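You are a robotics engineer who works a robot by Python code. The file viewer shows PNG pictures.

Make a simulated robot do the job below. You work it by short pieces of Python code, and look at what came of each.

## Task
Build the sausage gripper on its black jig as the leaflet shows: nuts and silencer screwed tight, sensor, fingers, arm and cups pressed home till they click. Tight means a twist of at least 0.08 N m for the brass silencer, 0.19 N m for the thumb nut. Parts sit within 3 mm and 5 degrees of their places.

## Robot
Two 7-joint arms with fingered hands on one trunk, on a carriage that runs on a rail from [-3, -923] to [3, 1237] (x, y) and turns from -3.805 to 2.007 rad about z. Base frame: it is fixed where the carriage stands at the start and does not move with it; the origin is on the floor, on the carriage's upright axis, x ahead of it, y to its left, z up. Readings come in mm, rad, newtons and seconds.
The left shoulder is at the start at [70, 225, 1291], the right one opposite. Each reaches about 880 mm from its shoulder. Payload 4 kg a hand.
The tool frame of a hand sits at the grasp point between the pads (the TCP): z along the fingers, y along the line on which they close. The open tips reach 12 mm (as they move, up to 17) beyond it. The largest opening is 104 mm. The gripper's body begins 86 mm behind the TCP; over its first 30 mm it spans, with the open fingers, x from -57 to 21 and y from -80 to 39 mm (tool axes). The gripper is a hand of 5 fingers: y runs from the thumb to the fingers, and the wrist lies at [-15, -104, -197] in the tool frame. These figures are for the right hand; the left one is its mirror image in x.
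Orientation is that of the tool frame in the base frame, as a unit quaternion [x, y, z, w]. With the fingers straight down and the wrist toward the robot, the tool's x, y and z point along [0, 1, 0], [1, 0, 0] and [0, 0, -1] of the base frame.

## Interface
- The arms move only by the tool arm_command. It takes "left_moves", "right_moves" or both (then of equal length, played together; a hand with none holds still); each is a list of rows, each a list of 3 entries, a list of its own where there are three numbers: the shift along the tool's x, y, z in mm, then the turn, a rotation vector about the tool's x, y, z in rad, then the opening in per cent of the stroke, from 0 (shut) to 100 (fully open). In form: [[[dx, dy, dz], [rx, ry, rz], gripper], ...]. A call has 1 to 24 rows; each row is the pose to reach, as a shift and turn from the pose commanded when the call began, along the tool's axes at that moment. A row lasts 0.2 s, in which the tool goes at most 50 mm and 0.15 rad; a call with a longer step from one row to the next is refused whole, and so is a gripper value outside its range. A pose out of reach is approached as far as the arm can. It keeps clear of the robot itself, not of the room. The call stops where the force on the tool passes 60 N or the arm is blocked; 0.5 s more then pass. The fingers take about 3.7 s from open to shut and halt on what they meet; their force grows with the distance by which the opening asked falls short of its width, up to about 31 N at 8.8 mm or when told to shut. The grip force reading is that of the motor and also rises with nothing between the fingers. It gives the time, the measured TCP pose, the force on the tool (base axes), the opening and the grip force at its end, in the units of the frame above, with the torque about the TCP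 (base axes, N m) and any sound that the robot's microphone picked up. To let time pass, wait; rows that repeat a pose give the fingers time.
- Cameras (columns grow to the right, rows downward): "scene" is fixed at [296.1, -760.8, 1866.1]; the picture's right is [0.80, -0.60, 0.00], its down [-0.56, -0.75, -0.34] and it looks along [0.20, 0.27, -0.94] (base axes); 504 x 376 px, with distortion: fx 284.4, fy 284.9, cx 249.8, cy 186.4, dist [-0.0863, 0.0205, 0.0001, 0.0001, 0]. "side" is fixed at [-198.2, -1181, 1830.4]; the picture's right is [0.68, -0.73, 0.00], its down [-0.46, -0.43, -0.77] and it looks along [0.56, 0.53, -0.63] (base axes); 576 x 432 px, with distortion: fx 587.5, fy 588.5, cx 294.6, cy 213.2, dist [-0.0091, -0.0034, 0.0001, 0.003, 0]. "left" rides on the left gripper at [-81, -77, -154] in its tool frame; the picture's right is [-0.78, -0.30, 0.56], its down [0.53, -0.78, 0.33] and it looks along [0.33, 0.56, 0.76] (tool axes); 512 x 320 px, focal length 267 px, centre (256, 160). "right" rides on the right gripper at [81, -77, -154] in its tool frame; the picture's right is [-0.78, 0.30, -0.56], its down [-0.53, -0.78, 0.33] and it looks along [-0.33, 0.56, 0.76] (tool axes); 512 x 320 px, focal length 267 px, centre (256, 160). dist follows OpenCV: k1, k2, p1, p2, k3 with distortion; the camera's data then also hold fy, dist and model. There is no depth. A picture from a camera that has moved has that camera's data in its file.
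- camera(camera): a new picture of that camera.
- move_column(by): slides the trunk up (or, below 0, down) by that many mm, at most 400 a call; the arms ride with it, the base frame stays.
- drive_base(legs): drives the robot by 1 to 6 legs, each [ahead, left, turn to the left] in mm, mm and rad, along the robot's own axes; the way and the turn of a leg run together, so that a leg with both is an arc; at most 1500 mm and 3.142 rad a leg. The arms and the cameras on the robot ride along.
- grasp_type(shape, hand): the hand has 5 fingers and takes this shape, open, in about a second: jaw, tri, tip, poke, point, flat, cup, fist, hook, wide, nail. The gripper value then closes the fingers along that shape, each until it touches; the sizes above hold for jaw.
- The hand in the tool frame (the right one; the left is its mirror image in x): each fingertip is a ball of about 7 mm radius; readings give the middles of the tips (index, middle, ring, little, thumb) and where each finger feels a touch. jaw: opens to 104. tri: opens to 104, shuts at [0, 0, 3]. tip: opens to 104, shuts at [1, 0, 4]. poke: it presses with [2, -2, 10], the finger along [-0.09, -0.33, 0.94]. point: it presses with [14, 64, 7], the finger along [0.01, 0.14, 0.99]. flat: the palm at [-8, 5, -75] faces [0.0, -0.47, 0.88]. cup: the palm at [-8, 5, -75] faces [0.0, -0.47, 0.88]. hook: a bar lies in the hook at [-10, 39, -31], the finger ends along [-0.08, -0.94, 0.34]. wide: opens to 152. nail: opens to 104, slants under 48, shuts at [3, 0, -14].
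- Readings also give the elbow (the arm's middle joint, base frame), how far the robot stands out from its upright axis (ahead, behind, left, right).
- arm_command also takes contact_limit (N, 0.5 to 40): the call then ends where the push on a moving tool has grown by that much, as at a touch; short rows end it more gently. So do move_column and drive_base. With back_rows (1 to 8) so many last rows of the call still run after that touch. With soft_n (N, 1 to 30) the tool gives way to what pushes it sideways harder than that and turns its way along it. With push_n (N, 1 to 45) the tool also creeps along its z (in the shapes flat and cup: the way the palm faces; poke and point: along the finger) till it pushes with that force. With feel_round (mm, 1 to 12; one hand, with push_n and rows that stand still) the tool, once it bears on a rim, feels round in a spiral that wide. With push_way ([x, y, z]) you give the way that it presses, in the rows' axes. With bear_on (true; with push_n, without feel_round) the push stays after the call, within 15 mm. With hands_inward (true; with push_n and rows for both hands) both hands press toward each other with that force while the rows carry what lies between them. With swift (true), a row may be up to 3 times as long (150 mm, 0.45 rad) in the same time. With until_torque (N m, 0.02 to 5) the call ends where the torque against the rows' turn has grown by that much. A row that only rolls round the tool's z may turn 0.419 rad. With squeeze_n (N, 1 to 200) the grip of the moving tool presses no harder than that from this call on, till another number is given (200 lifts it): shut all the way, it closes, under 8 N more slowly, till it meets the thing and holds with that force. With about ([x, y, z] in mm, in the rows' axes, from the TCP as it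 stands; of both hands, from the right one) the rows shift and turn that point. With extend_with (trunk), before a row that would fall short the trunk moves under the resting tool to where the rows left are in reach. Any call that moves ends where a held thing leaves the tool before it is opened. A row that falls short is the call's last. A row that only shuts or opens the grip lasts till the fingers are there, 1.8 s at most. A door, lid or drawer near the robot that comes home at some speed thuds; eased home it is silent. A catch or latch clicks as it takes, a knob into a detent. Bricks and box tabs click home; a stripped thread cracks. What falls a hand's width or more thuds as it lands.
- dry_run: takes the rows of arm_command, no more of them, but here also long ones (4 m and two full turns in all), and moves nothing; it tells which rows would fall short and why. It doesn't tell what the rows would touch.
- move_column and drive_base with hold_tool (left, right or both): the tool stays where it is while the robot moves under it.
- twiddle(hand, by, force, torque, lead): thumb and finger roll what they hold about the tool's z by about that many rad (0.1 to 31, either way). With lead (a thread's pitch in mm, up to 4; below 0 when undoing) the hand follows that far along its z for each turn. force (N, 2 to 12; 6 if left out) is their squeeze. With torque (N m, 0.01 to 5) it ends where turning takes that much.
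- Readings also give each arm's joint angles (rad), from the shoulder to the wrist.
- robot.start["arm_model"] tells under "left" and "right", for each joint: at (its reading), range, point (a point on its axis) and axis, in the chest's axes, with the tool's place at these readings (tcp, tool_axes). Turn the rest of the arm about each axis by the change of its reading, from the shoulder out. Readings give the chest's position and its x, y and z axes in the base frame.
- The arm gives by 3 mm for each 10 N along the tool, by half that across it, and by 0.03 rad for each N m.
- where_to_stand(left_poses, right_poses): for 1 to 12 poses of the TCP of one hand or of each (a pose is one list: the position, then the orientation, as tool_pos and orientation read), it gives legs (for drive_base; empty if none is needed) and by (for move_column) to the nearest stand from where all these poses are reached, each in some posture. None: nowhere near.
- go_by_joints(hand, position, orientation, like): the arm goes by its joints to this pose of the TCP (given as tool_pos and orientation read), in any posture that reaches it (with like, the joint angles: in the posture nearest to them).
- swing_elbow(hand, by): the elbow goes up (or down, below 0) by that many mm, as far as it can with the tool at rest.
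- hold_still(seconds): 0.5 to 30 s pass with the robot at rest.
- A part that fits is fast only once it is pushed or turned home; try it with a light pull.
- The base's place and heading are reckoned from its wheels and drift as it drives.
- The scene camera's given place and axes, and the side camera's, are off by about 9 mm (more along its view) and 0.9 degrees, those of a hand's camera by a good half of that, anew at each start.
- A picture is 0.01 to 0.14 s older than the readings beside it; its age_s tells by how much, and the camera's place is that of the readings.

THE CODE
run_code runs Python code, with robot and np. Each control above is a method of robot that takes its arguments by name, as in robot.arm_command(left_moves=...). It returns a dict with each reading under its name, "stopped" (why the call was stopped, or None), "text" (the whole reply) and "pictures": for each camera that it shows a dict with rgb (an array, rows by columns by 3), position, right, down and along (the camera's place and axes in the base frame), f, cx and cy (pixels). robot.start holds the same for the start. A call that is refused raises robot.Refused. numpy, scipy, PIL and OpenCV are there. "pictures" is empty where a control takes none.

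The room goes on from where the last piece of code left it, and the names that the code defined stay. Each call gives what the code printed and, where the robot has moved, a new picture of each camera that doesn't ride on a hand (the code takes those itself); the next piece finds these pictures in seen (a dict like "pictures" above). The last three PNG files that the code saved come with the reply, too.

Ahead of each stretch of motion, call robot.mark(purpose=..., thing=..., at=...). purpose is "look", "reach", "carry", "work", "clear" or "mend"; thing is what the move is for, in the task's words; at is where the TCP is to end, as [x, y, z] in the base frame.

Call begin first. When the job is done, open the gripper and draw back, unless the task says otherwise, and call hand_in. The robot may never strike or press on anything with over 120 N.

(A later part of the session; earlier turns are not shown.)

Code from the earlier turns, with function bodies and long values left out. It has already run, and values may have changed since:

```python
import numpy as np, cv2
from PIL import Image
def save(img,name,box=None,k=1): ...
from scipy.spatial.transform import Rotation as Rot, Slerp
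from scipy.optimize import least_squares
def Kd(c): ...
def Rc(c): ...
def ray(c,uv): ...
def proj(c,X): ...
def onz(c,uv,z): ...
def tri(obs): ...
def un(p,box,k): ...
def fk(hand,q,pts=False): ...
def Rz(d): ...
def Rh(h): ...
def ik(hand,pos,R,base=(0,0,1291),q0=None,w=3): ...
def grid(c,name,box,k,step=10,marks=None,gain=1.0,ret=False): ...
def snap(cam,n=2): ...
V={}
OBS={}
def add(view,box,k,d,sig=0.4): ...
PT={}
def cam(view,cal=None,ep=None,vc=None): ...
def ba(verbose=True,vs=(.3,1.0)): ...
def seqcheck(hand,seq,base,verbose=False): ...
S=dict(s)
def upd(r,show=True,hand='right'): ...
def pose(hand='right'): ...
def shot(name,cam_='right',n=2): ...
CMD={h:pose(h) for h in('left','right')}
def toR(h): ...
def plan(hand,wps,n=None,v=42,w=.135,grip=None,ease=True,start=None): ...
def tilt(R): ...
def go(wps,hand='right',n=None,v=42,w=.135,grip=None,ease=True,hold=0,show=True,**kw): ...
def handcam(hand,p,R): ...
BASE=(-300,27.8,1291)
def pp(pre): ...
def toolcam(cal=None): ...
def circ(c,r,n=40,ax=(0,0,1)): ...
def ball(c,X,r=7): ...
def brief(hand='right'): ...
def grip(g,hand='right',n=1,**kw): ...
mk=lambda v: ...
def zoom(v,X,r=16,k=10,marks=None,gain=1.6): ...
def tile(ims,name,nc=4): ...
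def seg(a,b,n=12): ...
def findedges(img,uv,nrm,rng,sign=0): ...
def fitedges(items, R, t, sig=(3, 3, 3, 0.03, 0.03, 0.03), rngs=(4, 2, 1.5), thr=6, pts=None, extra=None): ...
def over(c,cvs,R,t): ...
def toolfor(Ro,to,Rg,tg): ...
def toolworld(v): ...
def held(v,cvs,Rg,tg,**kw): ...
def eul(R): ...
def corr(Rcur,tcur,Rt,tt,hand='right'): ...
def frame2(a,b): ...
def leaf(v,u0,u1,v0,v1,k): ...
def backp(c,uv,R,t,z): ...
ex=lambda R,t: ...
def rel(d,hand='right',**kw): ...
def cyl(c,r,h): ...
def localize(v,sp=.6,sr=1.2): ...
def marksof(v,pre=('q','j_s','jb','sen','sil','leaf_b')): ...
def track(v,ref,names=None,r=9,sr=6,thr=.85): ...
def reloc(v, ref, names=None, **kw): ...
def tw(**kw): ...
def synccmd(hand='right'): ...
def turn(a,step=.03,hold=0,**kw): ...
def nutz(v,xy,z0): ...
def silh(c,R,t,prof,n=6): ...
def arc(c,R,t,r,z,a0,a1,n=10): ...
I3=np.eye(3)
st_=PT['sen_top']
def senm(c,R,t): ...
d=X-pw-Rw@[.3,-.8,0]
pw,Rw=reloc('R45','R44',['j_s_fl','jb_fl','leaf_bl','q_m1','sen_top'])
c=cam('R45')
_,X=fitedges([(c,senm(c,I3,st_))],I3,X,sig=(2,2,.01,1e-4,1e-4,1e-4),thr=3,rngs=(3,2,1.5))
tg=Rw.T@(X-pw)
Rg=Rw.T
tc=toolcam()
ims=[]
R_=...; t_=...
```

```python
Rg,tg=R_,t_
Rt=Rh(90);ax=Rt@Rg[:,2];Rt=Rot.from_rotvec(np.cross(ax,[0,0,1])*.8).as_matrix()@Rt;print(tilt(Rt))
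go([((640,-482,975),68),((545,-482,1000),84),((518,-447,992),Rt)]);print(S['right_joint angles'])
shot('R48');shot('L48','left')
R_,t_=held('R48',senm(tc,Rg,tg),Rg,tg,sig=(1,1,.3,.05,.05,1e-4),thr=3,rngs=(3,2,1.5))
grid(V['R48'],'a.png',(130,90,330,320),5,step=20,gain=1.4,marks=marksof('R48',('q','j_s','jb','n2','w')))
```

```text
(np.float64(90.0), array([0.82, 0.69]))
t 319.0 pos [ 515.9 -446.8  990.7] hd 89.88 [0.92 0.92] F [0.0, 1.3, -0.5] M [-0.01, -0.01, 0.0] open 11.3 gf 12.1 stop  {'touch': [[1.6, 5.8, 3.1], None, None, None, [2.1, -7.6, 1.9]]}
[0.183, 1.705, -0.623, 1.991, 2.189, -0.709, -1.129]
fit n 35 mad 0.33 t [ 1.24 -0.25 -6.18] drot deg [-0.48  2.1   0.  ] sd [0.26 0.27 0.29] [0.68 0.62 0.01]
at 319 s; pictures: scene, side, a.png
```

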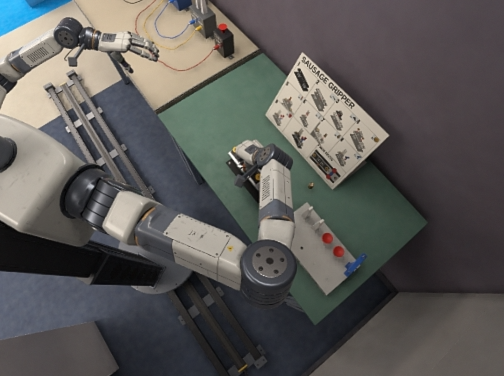

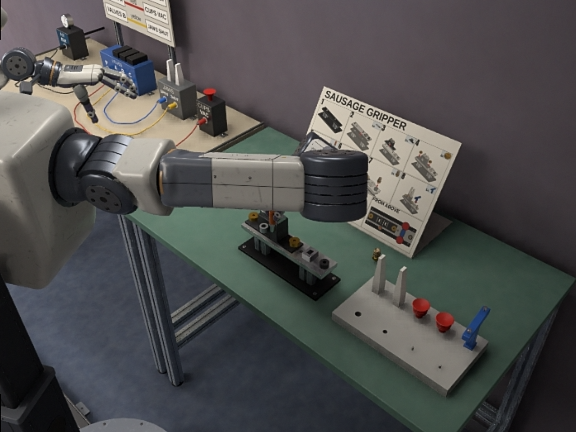

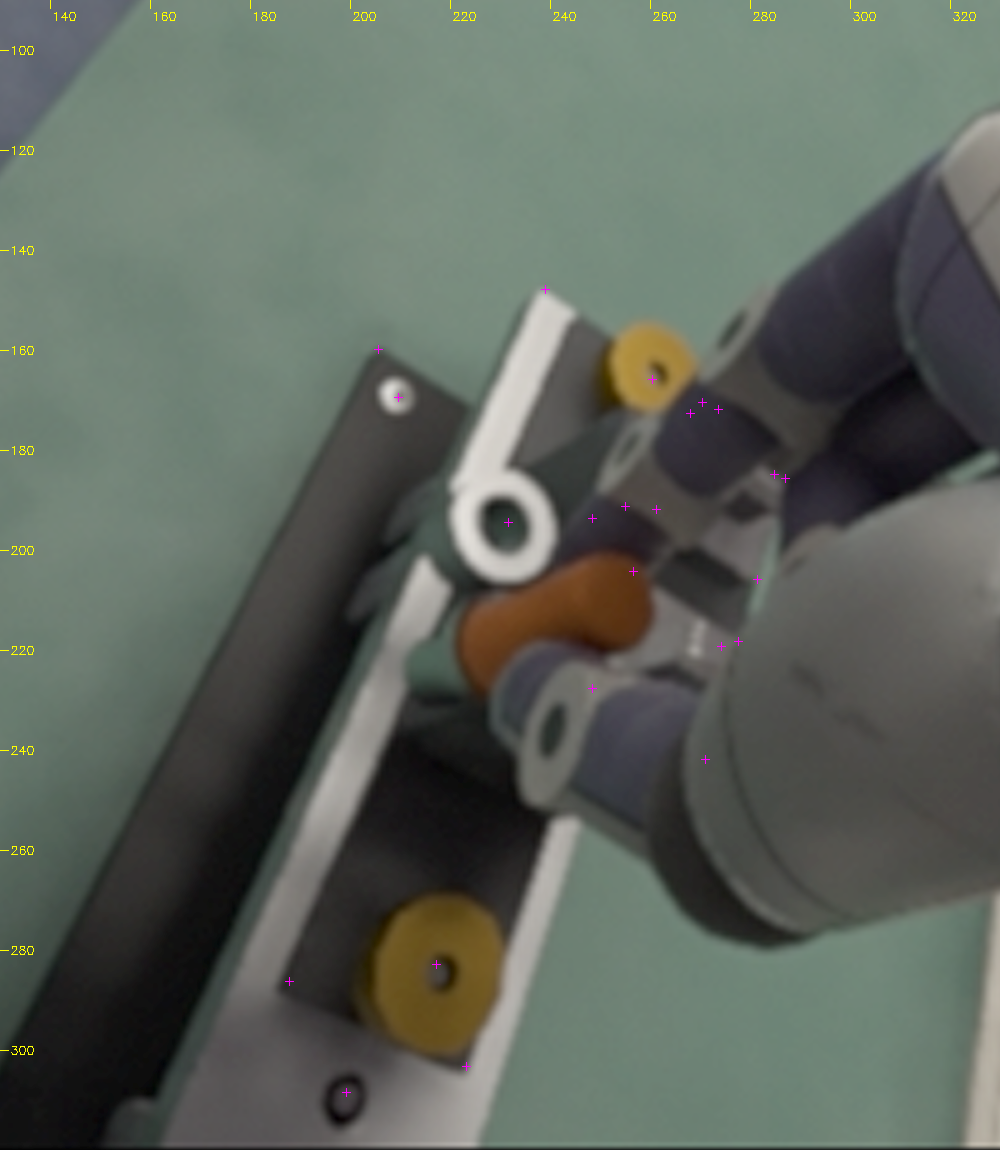

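```python
add('R48',(130,90),5,{'q_ring':(503.5,526,.3),'q_fr':(541,289),'jb_nl':(377,348,.7),'j_s_nl':(397,396),'q_hs':(345,1100),'q_m1':(465,1075,.8),'n2_top':(442,972),'n1_top':(656,372)},.45)
PT['n2_top']=np.array([549.6,-480.7,911.2]);PT['n1_top']=np.array([550.9,-344.6,911.]);print(localize('R48'))
def senb(c,R,t): return senm(c,R,t)+[arc(c,R,t,4.7,-52,-70,70)]
Rg,tg=held('R48',senb(tc,Rg,tg),Rg,tg,sig=(.5,.5,.3,.02,.02,1e-4),thr=3,rngs=(3,2,1.5))
pw,Rw=toolworld('R48');sb=pw+Rw@(tg+Rg@[0,0,-52.5]);rgx=onz(cam('R48'),OBS['R48']['q_ring'][:2],935.1);print(tg+Rg@[0,0,-52.5],sb,rgx,Rw@Rg[:,2])
d=rgx+[0,0,3.5]-sb;p0,R0=CMD['right']
go([(p0+d*[.8,.8,.2],R0),(p0+d,R0)],n=5)
shot('R49');shot('L49','left');shot('side49','side');pw,Rw=reloc('R49','R48')
Rg,tg=held('R49',senb(tc,Rg,tg),Rg,tg,sig=(.3,.3,.3,.01,.01,1e-4),thr=3,rngs=(2,1.5))
sb=pw+Rw@(tg+Rg@[0,0,-52.5]);print('tip',sb,'ring',rgx)
Ro,to=Rw@Rg,pw+Rw@tg
tile([zoom(v,rgx+[0,0,18],r=rr,k=220/rr,gain=1.4,marks=m and over(cam(v),senb(cam(v),Ro,to),Ro,to)+[proj(cam(v),circ(rgx,10))]) for m in(None,1) for v,rr in[('R49',40),('L49',22),('side49',20)]],'a.png',3)
```

```text
[ 0.255  0.835 -0.203  0.516 -0.118 -0.492]
fit n 39 mad 0.33 t [ 1.32 -0.28 -6.2 ] drot deg [-0.6   1.94  0.  ] sd [0.21 0.22 0.27] [0.54 0.38 0.01]
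[ 2.313 -0.674 46.292] [ 513.57  -445.313  945.624] [ 519.966 -412.009  935.1  ] [ 0.036 -0.008  0.999]
t 320.4 pos [ 523.9 -412.6  984.5] hd 89.88 [0.92 0.92] F [0.8, -0.3, -0.4] M [-0.01, 0.01, 0.01] open 11.3 gf 11.7 stop  {'touch': [[2.2, 5.0, 3.6], None, None, None, [1.5, -8.4, 0.9]]}
reloc [-0.3   0.2   0.06  0.3   0.4   0.22] {'q_fr': 0.0, 'jb_nl': 0.1, 'j_s_nl': 0.1}
fit n 42 mad 0.34 t [ 1.26 -0.3  -6.25] drot deg [ 0.3   0.57 -0.  ] sd [0.18 0.17 0.25] [0.39 0.34 0.01]
tip [ 520.275 -412.261  938.722] ring [ 519.966 -412.009  935.1  ]
at 320 s; pictures: scene, side, a.png
```

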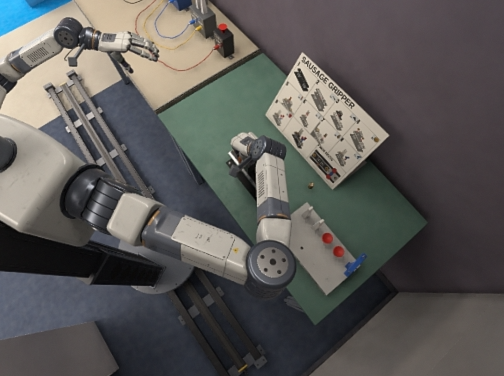

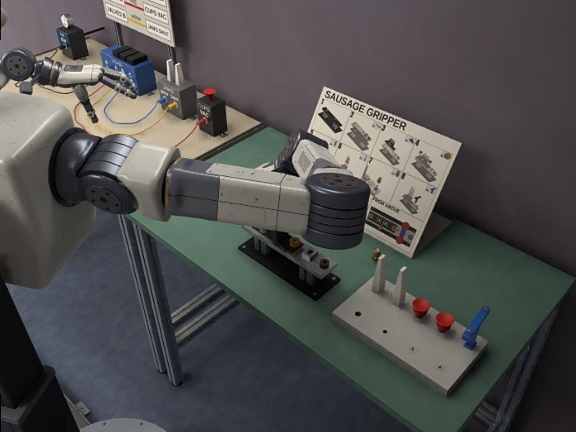

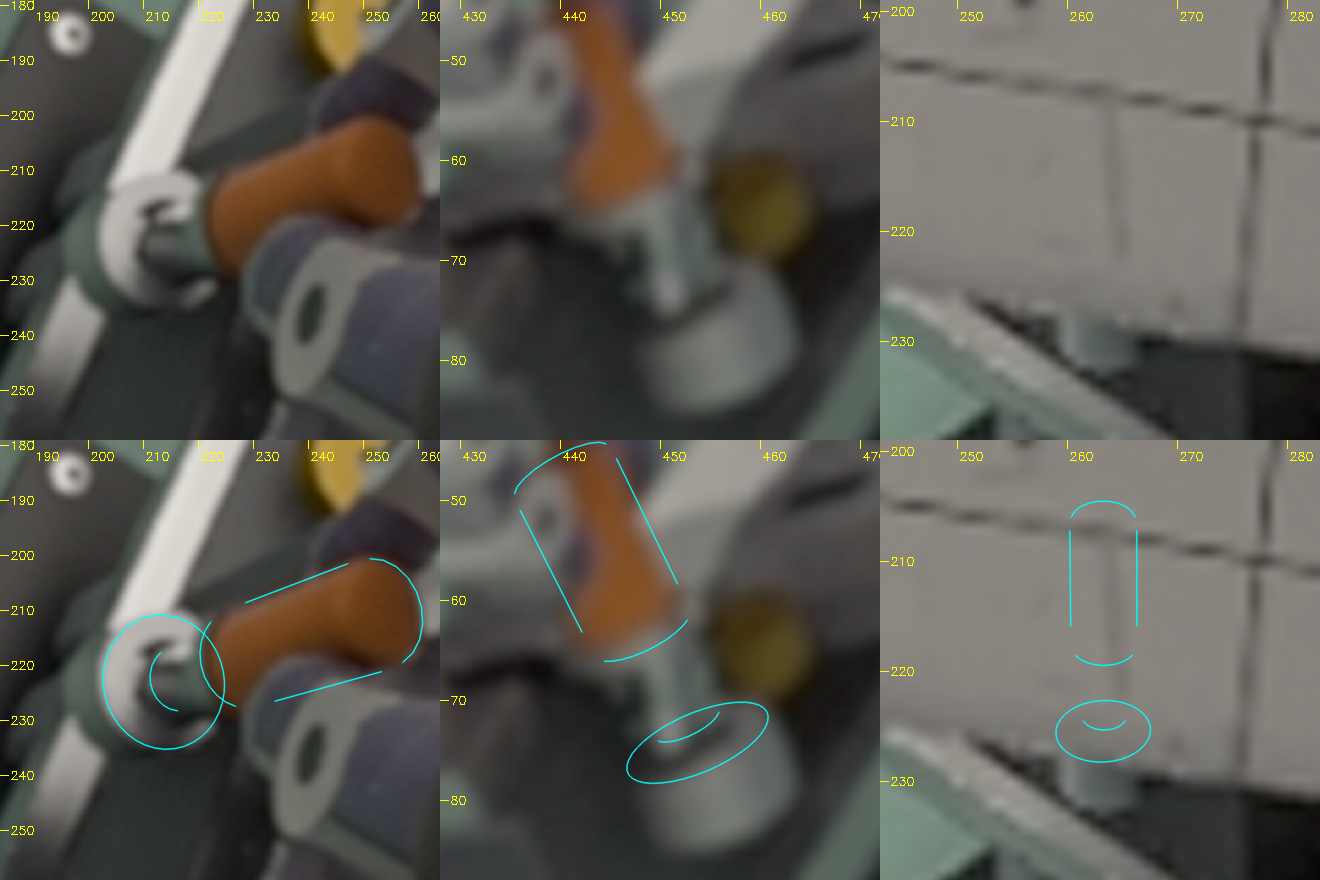

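```python
ax=Ro[:,2];Dr=Rot.from_rotvec(np.cross(ax,[0,0,1])*.6).as_matrix()
p,R=corr(I3,sb,Dr,rgx+[0,.4,2])
go([(p,R),(p+[0,0,-22],R)],v=1.6,ease=False,contact_limit=3)
shot('R50');pw,Rw=reloc('R50','R48')
Rg,tg=held('R50',senm(tc,Rg,tg),Rg,tg,sig=(.5,.5,.3,.03,.03,1e-4),thr=3,rngs=(3,2,1.5))
print('top',pw+Rw@tg,'tip',pw+Rw@(tg+Rg@[0,0,-52.5]))
grid(V['R50'],'a.png',(180,170,300,270),5,step=20,gain=1.4)
```

```text
t 324.9 pos [ 521.5 -412.3  962.2] hd 89.89 [ 0.8  -0.46] F [0.2, -0.2, -0.5] M [0.01, -0.01, 0.0] open 11.4 gf 12.6 stop stopped in row 18 (right hand): the force on the tool changed by as much as was asked {'touch': [[1.4, 4.9, 3.4], None, None, None, [1.6, -7.9, 2.6]], 'heard': 'snap'}
reloc [ 0.62  0.58  0.5   1.04 -0.73 -0.24] {'q_fr': 0.1, 'jb_nl': 0.3, 'j_s_nl': 0.1}
fit n 33 mad 0.35 t [ 1.03 -0.4  -6.28] drot deg [-0.39  0.88 -0.  ] sd [0.27 0.24 0.28] [0.61 0.7  0.01]
top [ 519.998 -411.674  970.366] tip [ 518.09  -411.2    917.903]
at 325 s; pictures: scene, side, a.png
```

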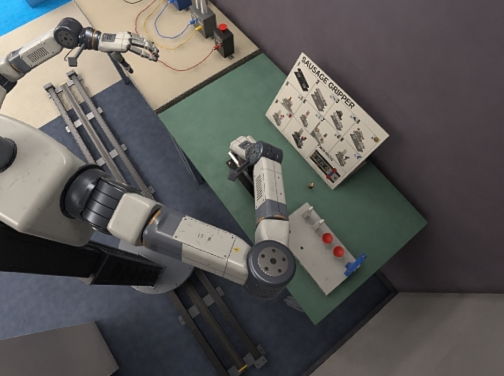

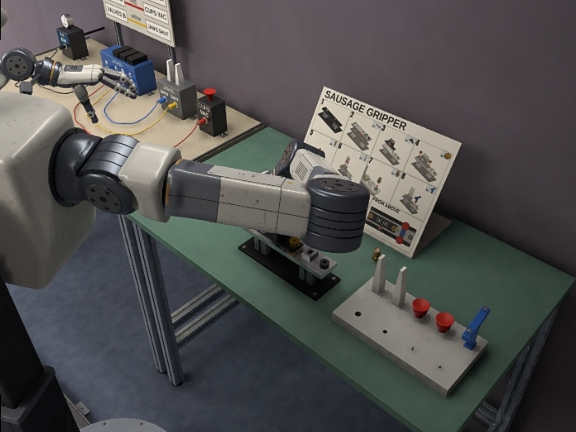

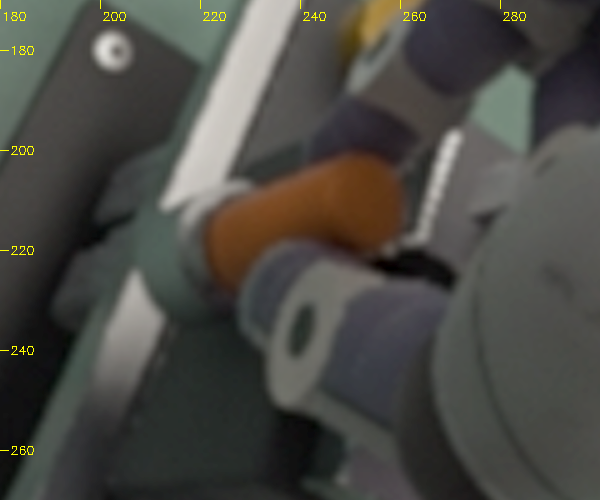

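```python
robot.mark(purpose='work',thing='sensor',at=[521.5,-412.3,963])
def pull(d=3,lim=2):
    z0=pose()[0][2];rel([0,0,d],v=.5,ease=False,contact_limit=lim);print('rose',round(pose()[0][2]-z0,1))
pull()
shot('R51');pw,Rw=reloc('R51','R48')
Rg,tg=held('R51',senm(tc,Rg,tg),Rg,tg,sig=(.3,.3,1,.03,.03,1e-4),thr=3,rngs=(3,2,1.5));print('top',pw+Rw@tg)
```

```text
t 326.4 pos [ 521.5 -412.2  962.3] hd 89.89 [ 0.8  -0.46] F [-0.4, 0.8, -0.7] M [-0.02, 0.01, 0.01] open 11.3 gf 11.9 stop stopped in row 5 (right hand): the force on the tool changed by as much as was asked {'touch': [[1.7, 5.4, 3.5], None, None, None, [2.7, -7.9, 1.7]]}
rose 0.1
reloc [ 0.61  0.63  0.49  1.13 -0.73 -0.23] {'q_fr': 0.2, 'jb_nl': 0.3, 'j_s_nl': 0.1}
fit n 29 mad 0.33 t [ 1.02 -0.39 -6.21] drot deg [-0.51  0.13 -0.  ] sd [0.23 0.23 0.45] [0.59 0.68 0.01]
top [ 520.098 -411.649  970.276]
at 326 s; pictures: scene, side
```

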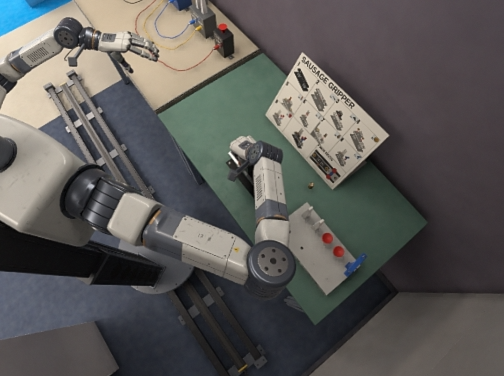

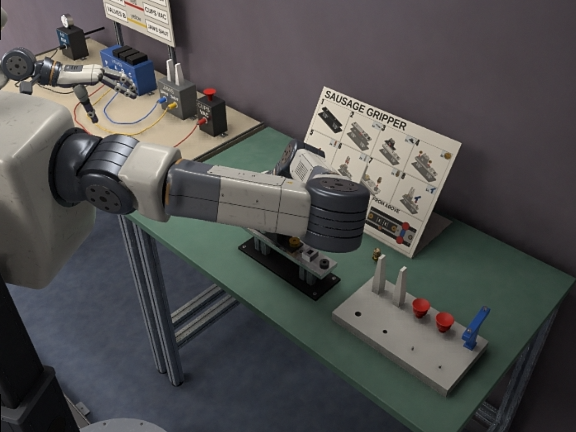

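```python
c=cam('R21')
for n,p in [('f1',[(694,273),(735,244),(755,266),(714,296)]),('f2',[(848,442),(884,411),(902,433),(867,469)])]:
    print(n,[onz(c,np.array(q)/3.5,947).round(1).tolist() for q in p])
print([onz(c,np.array(q)/3.5,845).round(1).tolist() for q in[(546,450),(589,489),(630,459),(671,572),(713,612)]])
def box(hx,hy,z): return np.array([[-hx,-hy,z],[hx,-hy,z],[hx,hy,z],[-hx,hy,z],[-hx,-hy,z]])
def wire(levels):
    B=[box(*l) for l in levels];return B+[np.array([b[i] for b in B]) for i in range(4)]
FL=[(8,4,0),(11,10,-75),(11,10,-102)]
L=[('R21','f1_top',50),('R21','f2_top',50),('R22','f2_top',85),('side0','f2_top',26)]
tile([zoom(v,PT[n]-[0,0,52],r=rr,k=350/(2*rr)+1e-6,gain=1.0,marks=m and over(cam(v),wire(FL),I3,PT[n])) for m in(None,1) for v,n,rr in L],'a.png',4)
grid(V['R44'],'b.png',(305,275,365,320),12,step=0)
```

```text
f1 [[601.3, -680.3, 947.0], [618.1, -679.8, 947.0], [618.2, -686.9, 947.0], [601.1, -687.2, 947.0]]
f2 [[601.4, -734.2, 947.0], [618.1, -735.2, 947.0], [617.7, -742.5, 947.0], [600.0, -742.2, 947.0]]
[[596.9, -675.4, 845.0], [598.1, -693.1, 845.0], [617.0, -693.8, 845.0], [598.2, -730.0, 845.0], [598.9, -749.0, 845.0]]
at 326 s; pictures: a.png, b.png
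```

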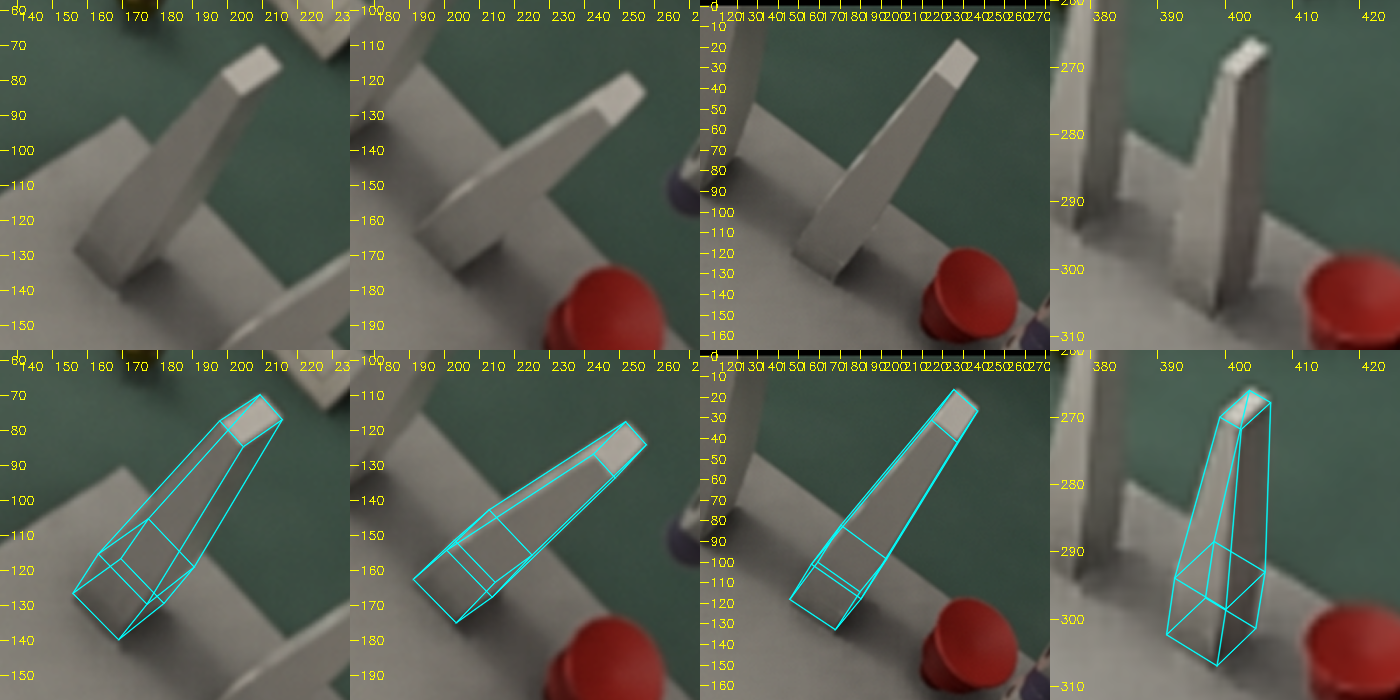

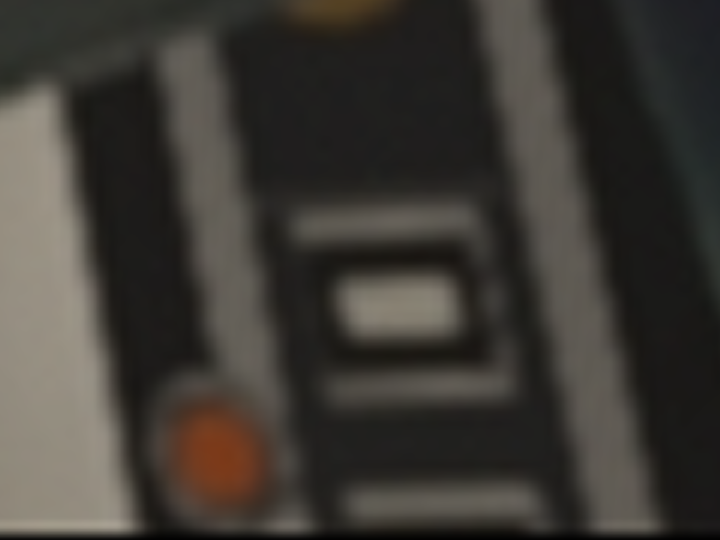

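```python
robot.mark(purpose='clear',thing='sensor',at=[520,-415,1000])
grip(26)
robot.mark(purpose='reach',thing='first finger',at=[609.3,-738.4,932])
p0,R0=CMD['right']
go([(p0+[-1,0,32],R0),((545,-520,1020),55),((603,-725,995),8),((609.3,-738.4,970),0)],grip=30);print(S['right_joint angles'],S['right_fingertips'],S['right_elbow'])
shot('R52');shot('L52','left')
grid(V['R52'],'a.png',(0,0,400,320),3.2,step=20,gain=1.2,marks=marksof('R52',('q','j_s','jb','t_','f','leaf','sil')))
grid(V['L52'],'b.png',(390,20,512,160),4,step=20,gain=1.4)
```

```text
t 327.7 pos [ 521.7 -411.1  961.6] hd 89.89 [ 0.8  -0.46] F [-0.8, -0.1, 0.2] M [-0.01, 0.01, 0.01] open 29.6 gf 0.0 stop  {'mean force': [-0.39, 0.05, -0.32]}
tips [[0.2, 21.0, 3.7], [-7.9, -3.3, -49.1], [-25.3, -6.6, -59.1], [-37.1, -7.4, -63.6], [0.8, -20.2, 2.0]]
t 330.8 pos [ 609.6 -738.8  969.9] hd 0.0 [0.41 0.08] F [-0.2, -0.4, -0.7] M [-0.01, -0.02, -0.01] open 33.0 gf 0.0 stop  {}
[0.086, 2.019, -1.103, 1.714, 2.546, 0.033, -0.363] [[-0.1, 23.1, 4.1], [-7.7, -4.4, -48.2], [-25.5, -6.8, -55.3], [-35.9, -7.9, -61.6], [0.3, -22.9, 2.7]] [311.9, -740.5, 1423.4]
at 331 s; pictures: scene, side, a.png, b.png
```

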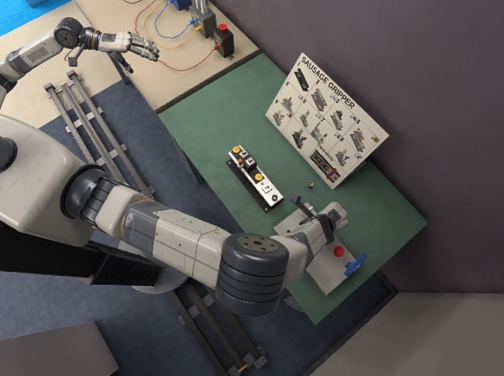

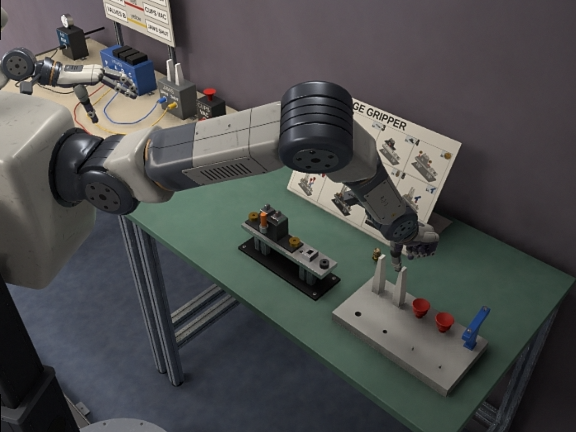

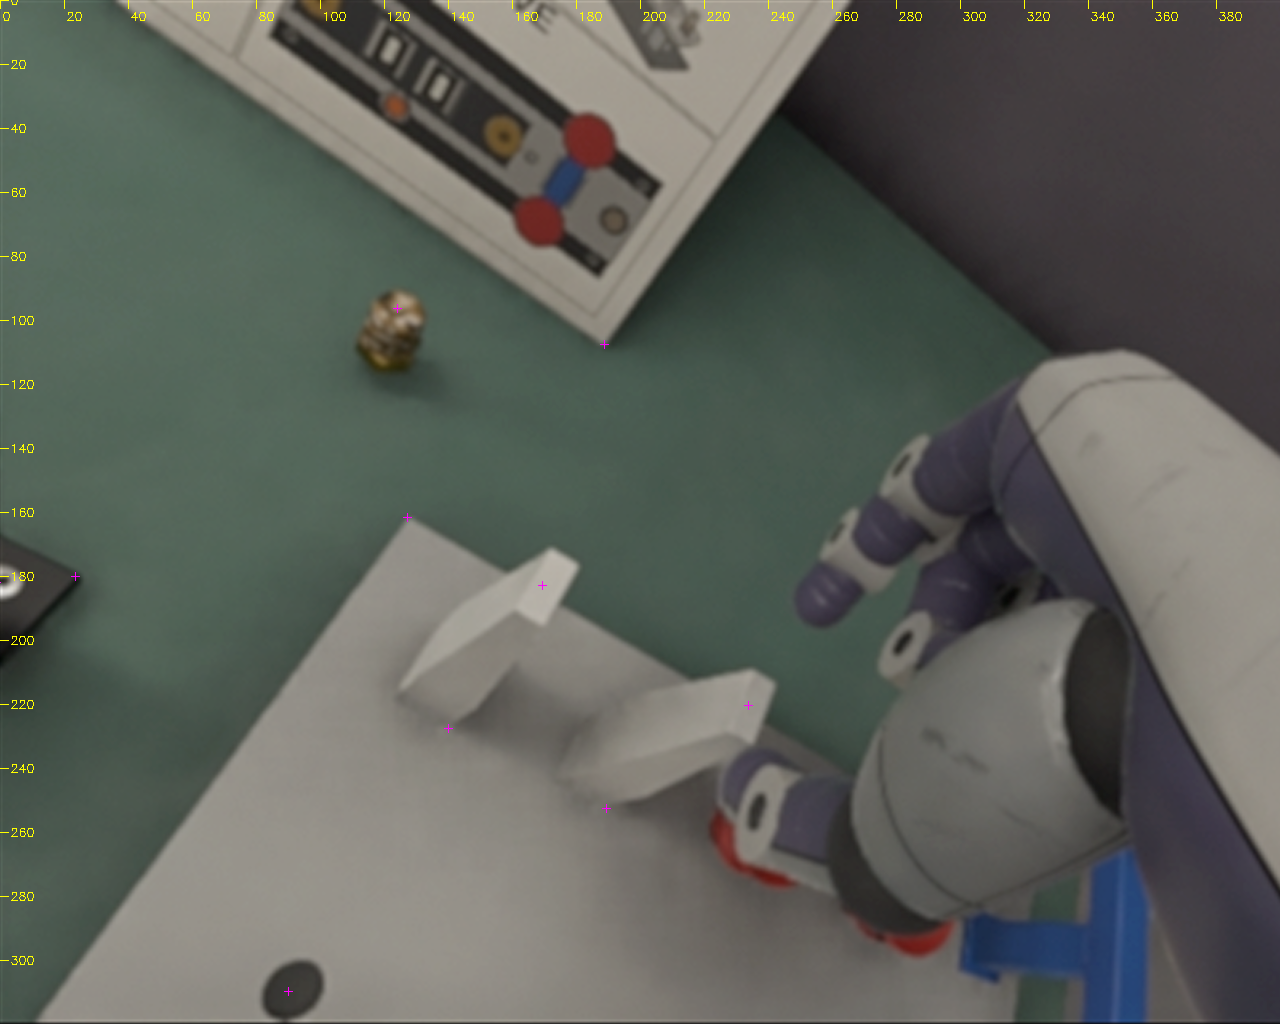

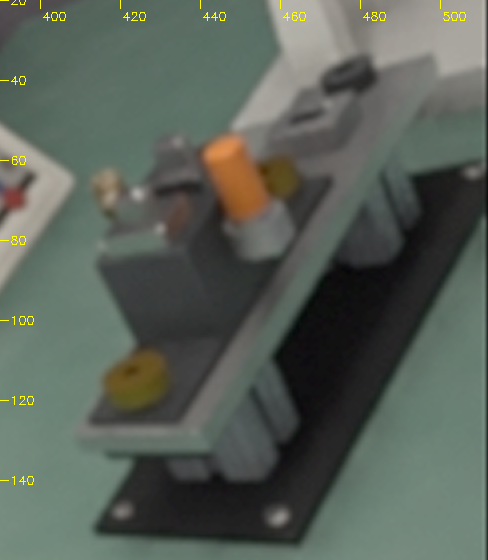

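```python
add('R52',(0,0),3.2,{'t_fl':(409,516),'t_h1':(293,990),'jb_fr':(81,577,.7),'leaf_br':(605,346),'f1_top':(548,586),'f2_top':(751,707)},.45);print(localize('R52'))
def solid(levels):
    Vs=np.vstack([box(*l)[:4] for l in levels]);n=len(levels);F=[[0,1,2,3],[4*n-1,4*n-2,4*n-3,4*n-4]]
    for k in range(n-1):
        for i in range(4): F.append([4*k+i,4*k+4+i,4*k+4+(i+1)%4,4*k+(i+1)%4])
    return Vs,F
def visedges(c,R,t,levels,minang=25):
    Vs,F=solid(levels);o_=R.T@(c['position']-t);E={}
    for f in F:
        nr=np.cross(Vs[f[1]]-Vs[f[0]],Vs[f[2]]-Vs[f[1]]);nr/=np.linalg.norm(nr);w=o_-Vs[f[0]];fr=nr@w/np.linalg.norm(w)
        for i in range(4): E.setdefault(tuple(sorted((f[i],f[(i+1)%4]))),[]).append((fr,nr))
    return [e for e,(a,b) in E.items() if (a[0]>0)!=(b[0]>0) or (min(a[0],b[0])>.15 and a[1]@b[1]<np.cos(np.radians(minang)))]
def polyc(c,R,t,levels,sp=4,mask=None):
    Vs,_=solid(levels);out=[]
    for a,b in visedges(c,R,t,levels):
        L_=np.linalg.norm(Vs[a]-Vs[b]);k=min(.3,2/L_);cu=seg(Vs[a]+k*(Vs[b]-Vs[a]),Vs[b]+k*(Vs[a]-Vs[b]),max(3,int(L_/sp)))
        if mask is not None: cu=cu[mask(proj(c,cu@R.T+t))]
        if len(cu)>1: out.append(cu)
    return out
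FLf=lambda q:[(q[0],q[1],0),(q[2],q[3],-q[4]),(q[2],q[3],-q[5])]
q=np.r_[8.3,3.8,10.5,9.5,75,102,PT['f1_top'],PT['f2_top'],0,0]
VS=[('R21',0),('R21',1),('R22',1),('R52',0),('R52',1),('side0',0),('side0',1),('R1',0),('R1',1)]
for rng in(2.5,2,1.5):
    D=[]
    for v,k in VS:
        c=cam(v);R_=Rz(q[12+k]);t_=q[6+3*k:9+3*k];Vs,_=solid(FLf(q))
        for a,b in visedges(c,R_,t_,FLf(q)):
            w=np.linspace(.2,.8,max(3,int(np.linalg.norm(Vs[a]-Vs[b])/6)))[:,None];uv=proj(c,(Vs[a]*(1-w)+Vs[b]*w)@R_.T+t_);nr=(uv[-1]-uv[0])[::-1]*[1,-1];nr=np.tile(nr/np.linalg.norm(nr),(len(w),1))
            off,m=findedges(c['rgb'],uv,nr,rng);ok=m>4
            if ok.any(): D.append((c,k,a,b,w[ok],(uv+off[:,None]*nr)[ok],nr[ok]))
    def f(x):
        Vs,_=solid(FLf(x));Rs=[Rz(x[12]),Rz(x[13])];z=np.concatenate([((proj(c,(Vs[a]*(1-w)+Vs[b]*w)@Rs[k].T+x[6+3*k:9+3*k])-u)*nr).sum(1) for c,k,a,b,w,u,nr in D])/.5
        return np.r_[z/(1+z**2)**.35,(x-q)/5]
    q=least_squares(f,q).x
print(q);FL=FLf(q);FP=[(Rz(q[12]),q[6:9].copy()),(Rz(q[13]),q[9:12].copy())]
c=cam('R52');R_,X=fitedges([(c,polyc(c,*FP[1],FL))],*FP[1],sig=(2,2,.01,1e-4,1e-4,1e-4),thr=3,rngs=(2,1.5))
pw,Rw=toolworld('R52');print(pw,Rw.T@(X-pw))
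d=X-pw-Rw@[.6,-.8,0];d[2]=X[2]-14.5-pw[2]
rel(d,v=8)
shot('R53');pw,Rw=reloc('R53','R52');c=cam('R53');R_,X=fitedges([(c,polyc(c,*FP[1],FL))],*FP[1],sig=(2,2,.01,1e-4,1e-4,1e-4),thr=3,rngs=(3,2,1.5));print(Rw.T@(X-pw),S['right_joint angles'])
grid(V['R53'],'a.png',(170,160,320,280),5,step=20,gain=1.2,marks=over(c,polyc(c,R_,X,FL),R_,X))
```

```text
[-0.298  0.758  0.1    0.375  0.253  0.065]
[   8.288    3.582   11.962    9.019   72.808  104.479  609.336 -683.362  947.493  609.125 -738.479  947.752    0.426    0.583]
fit n 85 mad 0.16 t [ 609.19 -738.54  947.75] drot deg [-0.  0.  0.] sd [0.12 0.13 0.01] [0.01 0.01 0.01]
[ 610.671 -736.766  969.976] [-1.918 -1.433 22.214]
t 332.4 pos [ 609.5 -741.9  933.6] hd 0.16 [0.24 0.24] F [0.2, -0.9, -0.3] M [-0.02, -0.01, -0.01] open 33.0 gf 0.0 stop  {}
reloc [ 0.34 -0.    0.95 -0.15 -0.11 -0.29] {'t_fl': 0.1, 'jb_fr': 0.2, 'leaf_br': 0.3, 'f1_top': 0.3, 'f2_top': 0.2}
fit n 90 mad 0.17 t [ 609.06 -738.3   947.75] drot deg [0. 0. 0.] sd [0.12 0.13 0.01] [0.01 0.01 0.01]
[  0.714  -1.36  -15.145] [0.051, 1.927, -1.1, 1.662, 2.515, 0.075, -0.367]
at 332 s; pictures: scene, side, a.png
```

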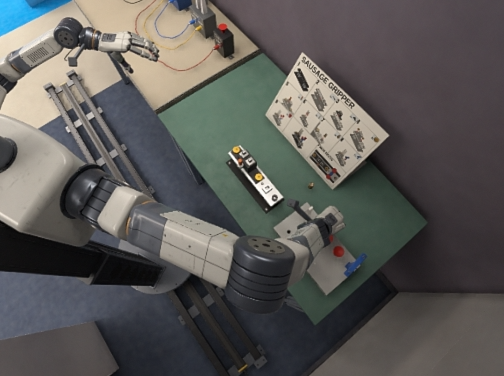

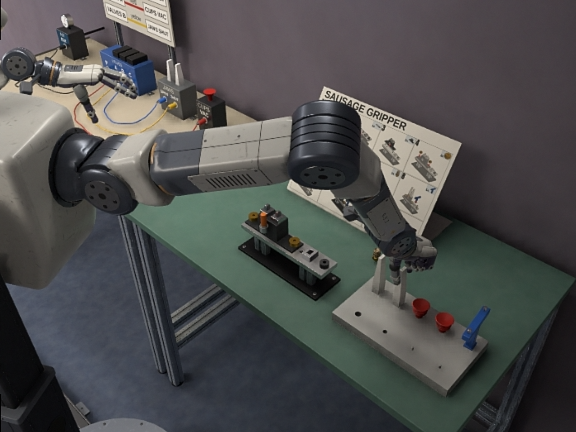

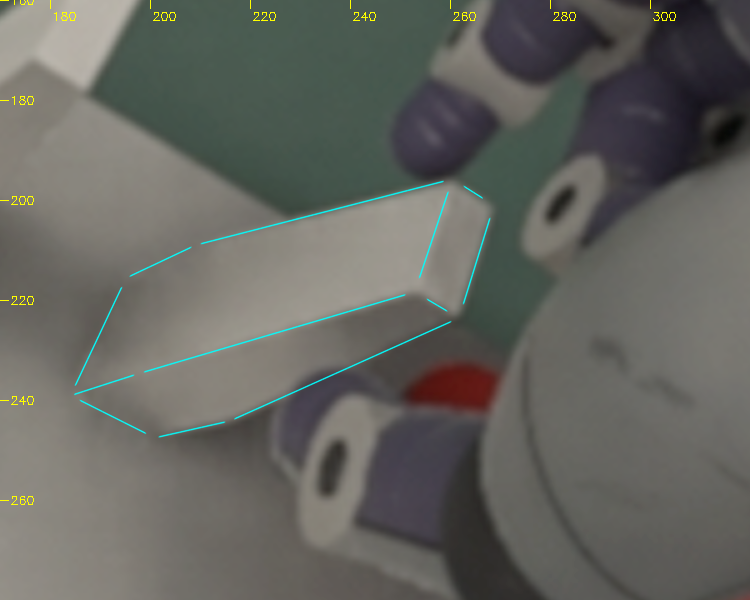

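```python
Rg,tg=Rw.T@R_,Rw.T@(X-pw)
grip(0,squeeze_n=14)
shot('R54')
robot.mark(purpose='carry',thing='first finger',at=[550.5,-394.2,1046])
rel([0,0,28],v=6,contact_limit=8)
shot('R55');ims=[]
thumbmask=lambda u:~((np.hypot(u[:,0]-240,u[:,1]-233)<14)|((u[:,0]>240)&(u[:,1]>224)))
for v in('R54','R55'):
    Rg,tg=held(v,polyc(tc,Rg,tg,FL,mask=thumbmask),Rg,tg,sig=(1,1,.3,.05,.05,.05),thr=3,rngs=(4,3,2,1.5))
    ims.append(grid(V[v],'',(170,170,290,270),5,step=20,gain=1.2,marks=over(tc,polyc(tc,Rg,tg,FL,mask=thumbmask),Rg,tg),ret=True))
tile(ims,'a.png',2)
```

```text
t 334.1 pos [ 609.3 -741.8  933.8] hd 0.16 [0.24 0.08] F [0.2, 0.2, 0.1] M [-0.01, -0.01, -0.01] open 14.8 gf 14.0 stop  {'mean force': [-0.11, -0.08, 0.24], 'touch': [[0.4, 8.1, 3.5], None, None, None, [0.6, -10.3, 3.0]]}
tips [[0.8, 12.0, 3.6], [-8.2, -3.1, -52.6], [-23.3, -7.1, -60.8], [-36.0, -7.1, -66.5], [0.2, -15.0, 1.5]]
t 335.8 pos [ 609.5 -740.7  962.2] hd 0.08 [0.24 0.08] F [0.0, -0.3, -0.3] M [-0.04, 0.04, -0.01] open 13.9 gf 14.1 stop  {'touch': [[0.8, 8.5, 4.7], None, None, None, [0.2, -10.7, 2.9]]}
fit n 75 mad 0.15 t [  0.59  -1.43 -15.09] drot deg [-0.14 -0.32 -1.5 ] sd [0.22 0.2  0.28] [0.18 0.21 0.5 ]
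fit n 74 mad 0.13 t [  0.8   -1.53 -15.06] drot deg [-0.14  0.34  0.37] sd [0.21 0.2  0.28] [0.13 0.15 0.48]
at 336 s; pictures: scene, side, a.png
```

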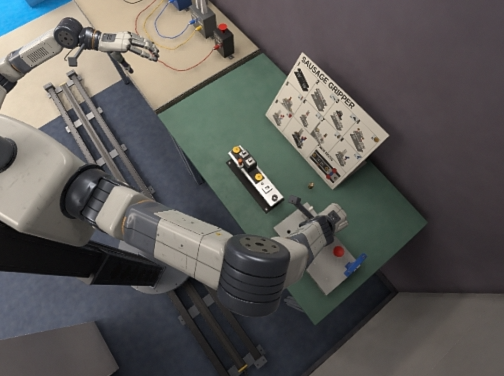

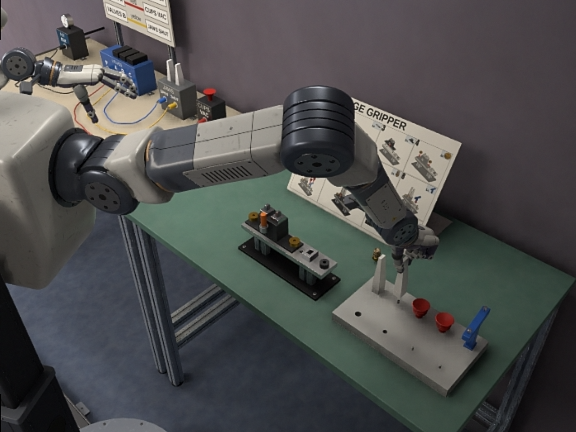

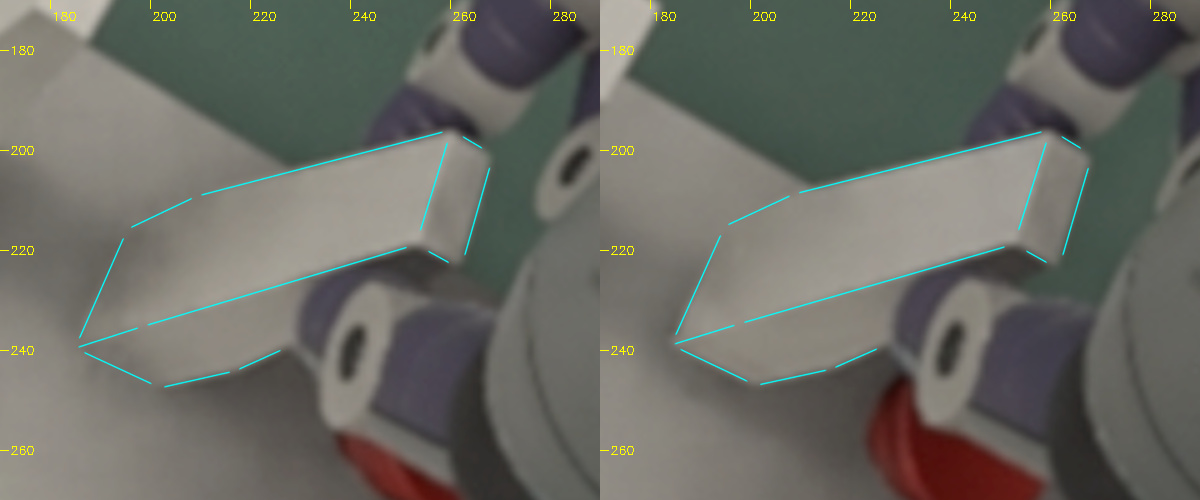

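```python
PG=[np.array([550.5,-394.2,971.2]),np.array([549.7,-430.0,971.2])];RF=Rz(-1.0);HF=-FL[2][2]
p,R=toolfor(RF,PG[0]+[0,-25,HF+14],Rg,tg);print(p,tilt(R))
wps=[((572,-728,1012),0),((553,-600,1072),R),(p,R)]
rows,_,_=plan('right',wps+[(p+[0,25,-30],R)]);d=robot.dry_run(right_moves=rows);print(d['text'].split('\n')[0])
if 'every row is in reach' in d['text']:
    go(wps,v=36);print(S['right_joint angles'],S['right_elbow'],S['chest position'])
    shot('R56');shot('side56','side')
    Rg,tg=held('R56',polyc(tc,Rg,tg,FL,mask=thumbmask),Rg,tg,sig=(1,1,.3,.05,.05,.05),thr=3,rngs=(4,3,2,1.5))
    grid(V['R56'],'a.png',(60,130,300,320),5.5,step=20,gain=1.4,marks=marksof('R56',('q','j_s','jb','n1','n2','w'))+over(tc,polyc(tc,Rg,tg,FL,mask=thumbmask),Rg,tg))
```

```text
[ 551.909 -419.966 1074.601] (np.float64(-2.48), array([0.39, 0.34]))
right hand would fall short: row 7, 8, 9, 10, 11, 12 (row 7: joint 2, 5 at its end (1 is at the shoulder); short by 40.0 mm and 0.0 rad; another posture of the arm reaches the last pose; with extend_with the robot looks for a place from which the rows are in reach)
at 336 s; pictures: scene, side
```

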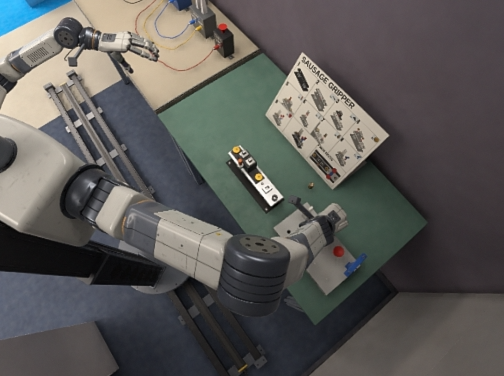

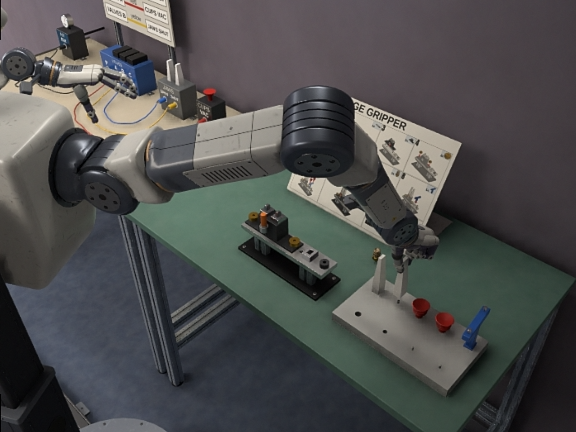

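```python
def ik2(pos,R,base,q0,ez=None,hand='right'):
    B=Rz(base[1]);p=B.T@(np.array(pos,float)-np.array([0,base[0],base[2]]));Rr=B.T@R;q0=np.array(q0)
    def f(q):
        a,b,Pj=fk(hand,q,True)
        return np.r_[a-p,300*Rot.from_matrix(b@Rr.T).as_rotvec(),1*(q-q0),0 if ez is None else Pj[3][2]+base[2]-ez]
    r=least_squares(f,q0);return r.x,np.linalg.norm(r.fun[:6]),(B@fk(hand,r.x,True)[2][3]+[0,base[0],base[2]]).round()
q=np.array(S['right_joint angles']);p0,R0=pose();print(q,S['right_elbow'])
for ez in range(1400,1080,-50):
    q,e,el=ik2(p0,R0,BASE,q,ez);print(ez,q.round(2),round(e,1),el)
for zt in(1291,1411):
  q=np.array([-.3,.8,.3,2.3,.5,-1.5,.6]);print(zt)
  for ez in range(zt-240,zt+100,80):
    q,e,el=ik2(p+[0,25,-10],R,(-300,27.8,zt),q,ez);print(ez,q.round(2),round(e,1),el)
```

```text
[ 0.087  1.998 -1.11   1.702  2.512  0.04  -0.34 ] [311.6, -746.0, 1414.1]
1400 [ 0.3   1.96 -1.22  1.71  4.23  0.08 -2.14] 0.3 [ 293. -763. 1400.]
1350 [ 0.92  1.92 -1.59  1.7   4.47  0.31 -2.58] 0.0 [ 250. -791. 1350.]
1300 [ 1.43  1.95 -1.89  1.7   4.43  0.5  -2.71] 0.0 [ 221. -803. 1300.]
1250 [ 1.81  2.02 -2.08  1.7   4.36  0.67 -2.81] 0.0 [ 201. -803. 1250.]
1200 [ 2.1   2.11 -2.19  1.7   4.29  0.83 -2.9 ] 0.0 [ 189. -794. 1200.]
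1150 [ 2.34  2.21 -2.23  1.7   4.21  0.99 -3.  ] 0.0 [ 185. -776. 1150.]
1100 [ 2.56  2.32 -2.23  1.7   4.11  1.15 -3.12] 0.0 [ 190. -747. 1100.]
1291
1051 [ 0.27  0.73 -0.03  2.36  0.42 -1.99  0.88] 0.0 [ 348. -626. 1051.]
1131 [ 0.33  1.04 -0.24  2.36  0.64 -1.82  1.18] 0.0 [ 370. -689. 1131.]
1211 [ 0.61  1.28 -0.62  2.36  0.77 -1.64  1.39] 0.0 [ 384. -717. 1211.]
1291 [ 1.61  1.39 -1.72  2.36  0.85 -1.46  1.57] 0.0 [ 393. -721. 1291.]
1371 [ 2.43  1.23 -2.64  2.36  0.9  -1.25  1.74] 0.0 [ 397. -704. 1371.]
1411
1171 [-0.02  0.8  -0.17  2.24  0.27 -1.59  1.03] 0.0 [ 293. -672. 1171.]
1251 [ 0.15  1.09 -0.49  2.24  0.4  -1.48  1.34] 0.0 [ 344. -710. 1251.]
1331 [ 0.71  1.29 -1.16  2.24  0.48 -1.36  1.61] 0.0 [ 387. -714. 1331.]
1411 [ 1.67  1.25 -2.24  2.24  0.52 -1.21  1.88] 0.0 [ 424. -690. 1411.]
1491 [ 2.09  0.99 -2.8   2.24  0.53 -1.05  2.2 ] 0.0 [ 454. -632. 1491.]
at 336 s; pictures: none, as the robot has not moved
```

```python
B2=(-300,27.8,1411)
def wfk(q,base):
    a,b=fk('right',q);B=Rz(base[1]);return B@a+[0,base[0],base[2]],B@b
qa=np.array(S['right_joint angles'])
for tgt,ez in [((555,-560,1085),1300),((555,-560,1085),1220),((580,-660,1085),1330),((580,-660,1085),1260)]:
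    qb,e,el=ik2(tgt,Rh(0),B2,[0,1.2,-.3,2,.8,-1.2,.8],ez);print(tgt,ez,qb.round(2))
    print('   ',[(wfk(qa+(qb-qa)*t,B2)[0].round().tolist(),round(float(np.degrees(np.arccos(-wfk(qa+(qb-qa)*t,B2)[1][2,2]))))) for t in(.25,.5,.75)])
```

```text
(555, -560, 1085) 1300 [-0.89  1.06  0.66  2.22  0.65 -1.1   0.9 ]
    [([551.0, -538.0, 1021.0], 21), ([499.0, -445.0, 1016.0], 27), ([511.0, -450.0, 1034.0], 18)]
(555, -560, 1085) 1220 [-0.61  0.83  0.59  2.22  0.62 -1.28  0.65]
    [([549.0, -517.0, 1020.0], 22), ([504.0, -417.0, 1026.0], 25), ([527.0, -428.0, 1049.0], 15)]
(580, -660, 1085) 1330 [-1.12  1.03  0.93  1.99  0.91 -0.88  0.6 ]
    [([583.0, -547.0, 1024.0], 17), ([553.0, -464.0, 1019.0], 23), ([565.0, -501.0, 1035.0], 17)]
(580, -660, 1085) 1260 [-0.81  0.88  0.84  1.99  0.87 -1.07  0.42]
    [([585.0, -533.0, 1029.0], 18), ([563.0, -445.0, 1035.0], 22), ([582.0, -486.0, 1054.0], 15)]
at 336 s; pictures: none, as the robot has not moved
```

```python
dz=np.array([0,0,120])
for wps in [[((560,-600,960),0),(p-dz,R),(p-dz+[0,25,-30],R)],[((560,-600,960),50),(p-dz,R),(p-dz+[0,25,-30],R)],[((570,-680,962),35)]]:
    rows,_,_=plan('right',wps);print(len(rows),robot.dry_run(right_moves=rows)['text'].split('\n')[0][:150])
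q=qa
for t in np.linspace(.1,1,10):
    q,e,el=ik2(p0+(np.array([570,-680,962])-p0)*t,Rh(35*t),BASE,q)
print(q.round(2),el)
for ez in range(1380,1080,-50):
    q,e,el=ik2([570,-680,962],Rh(35),BASE,q,ez);print(ez,q.round(2),round(e,1),el)
```

```text
10 right hand would fall short: row 6, 7, 8, 9, 10 (row 6: joint 2, 5 at its end (1 is at the shoulder); short by 13.0 mm and 0.017 rad; another posture 
15 every row is in reach
6 every row is in reach
[ 0.87  1.95 -1.57  1.75  2.43 -0.35 -0.98] [ 246. -791. 1359.]
1380 [ 0.64  1.95 -1.43  1.75  2.73 -0.3  -1.22] 0.0 [ 262. -781. 1380.]
1330 [ 1.18  1.96 -1.75  1.75  2.15 -0.44 -0.77] 0.0 [ 226. -800. 1330.]
1280 [ 1.59  2.01 -1.98  1.75  1.87 -0.61 -0.62] 0.0 [ 201. -805. 1280.]
1230 [ 1.91  2.09 -2.12  1.75  1.69 -0.78 -0.56] 0.0 [ 184. -801. 1230.]
1180 [ 2.17  2.18 -2.19  1.75  1.55 -0.95 -0.55] 0.0 [ 175. -788. 1180.]
1130 [ 2.39  2.28 -2.22  1.75  1.42 -1.13 -0.57] 0.0 [ 174. -766. 1130.]
at 336 s; pictures: scene, side
```

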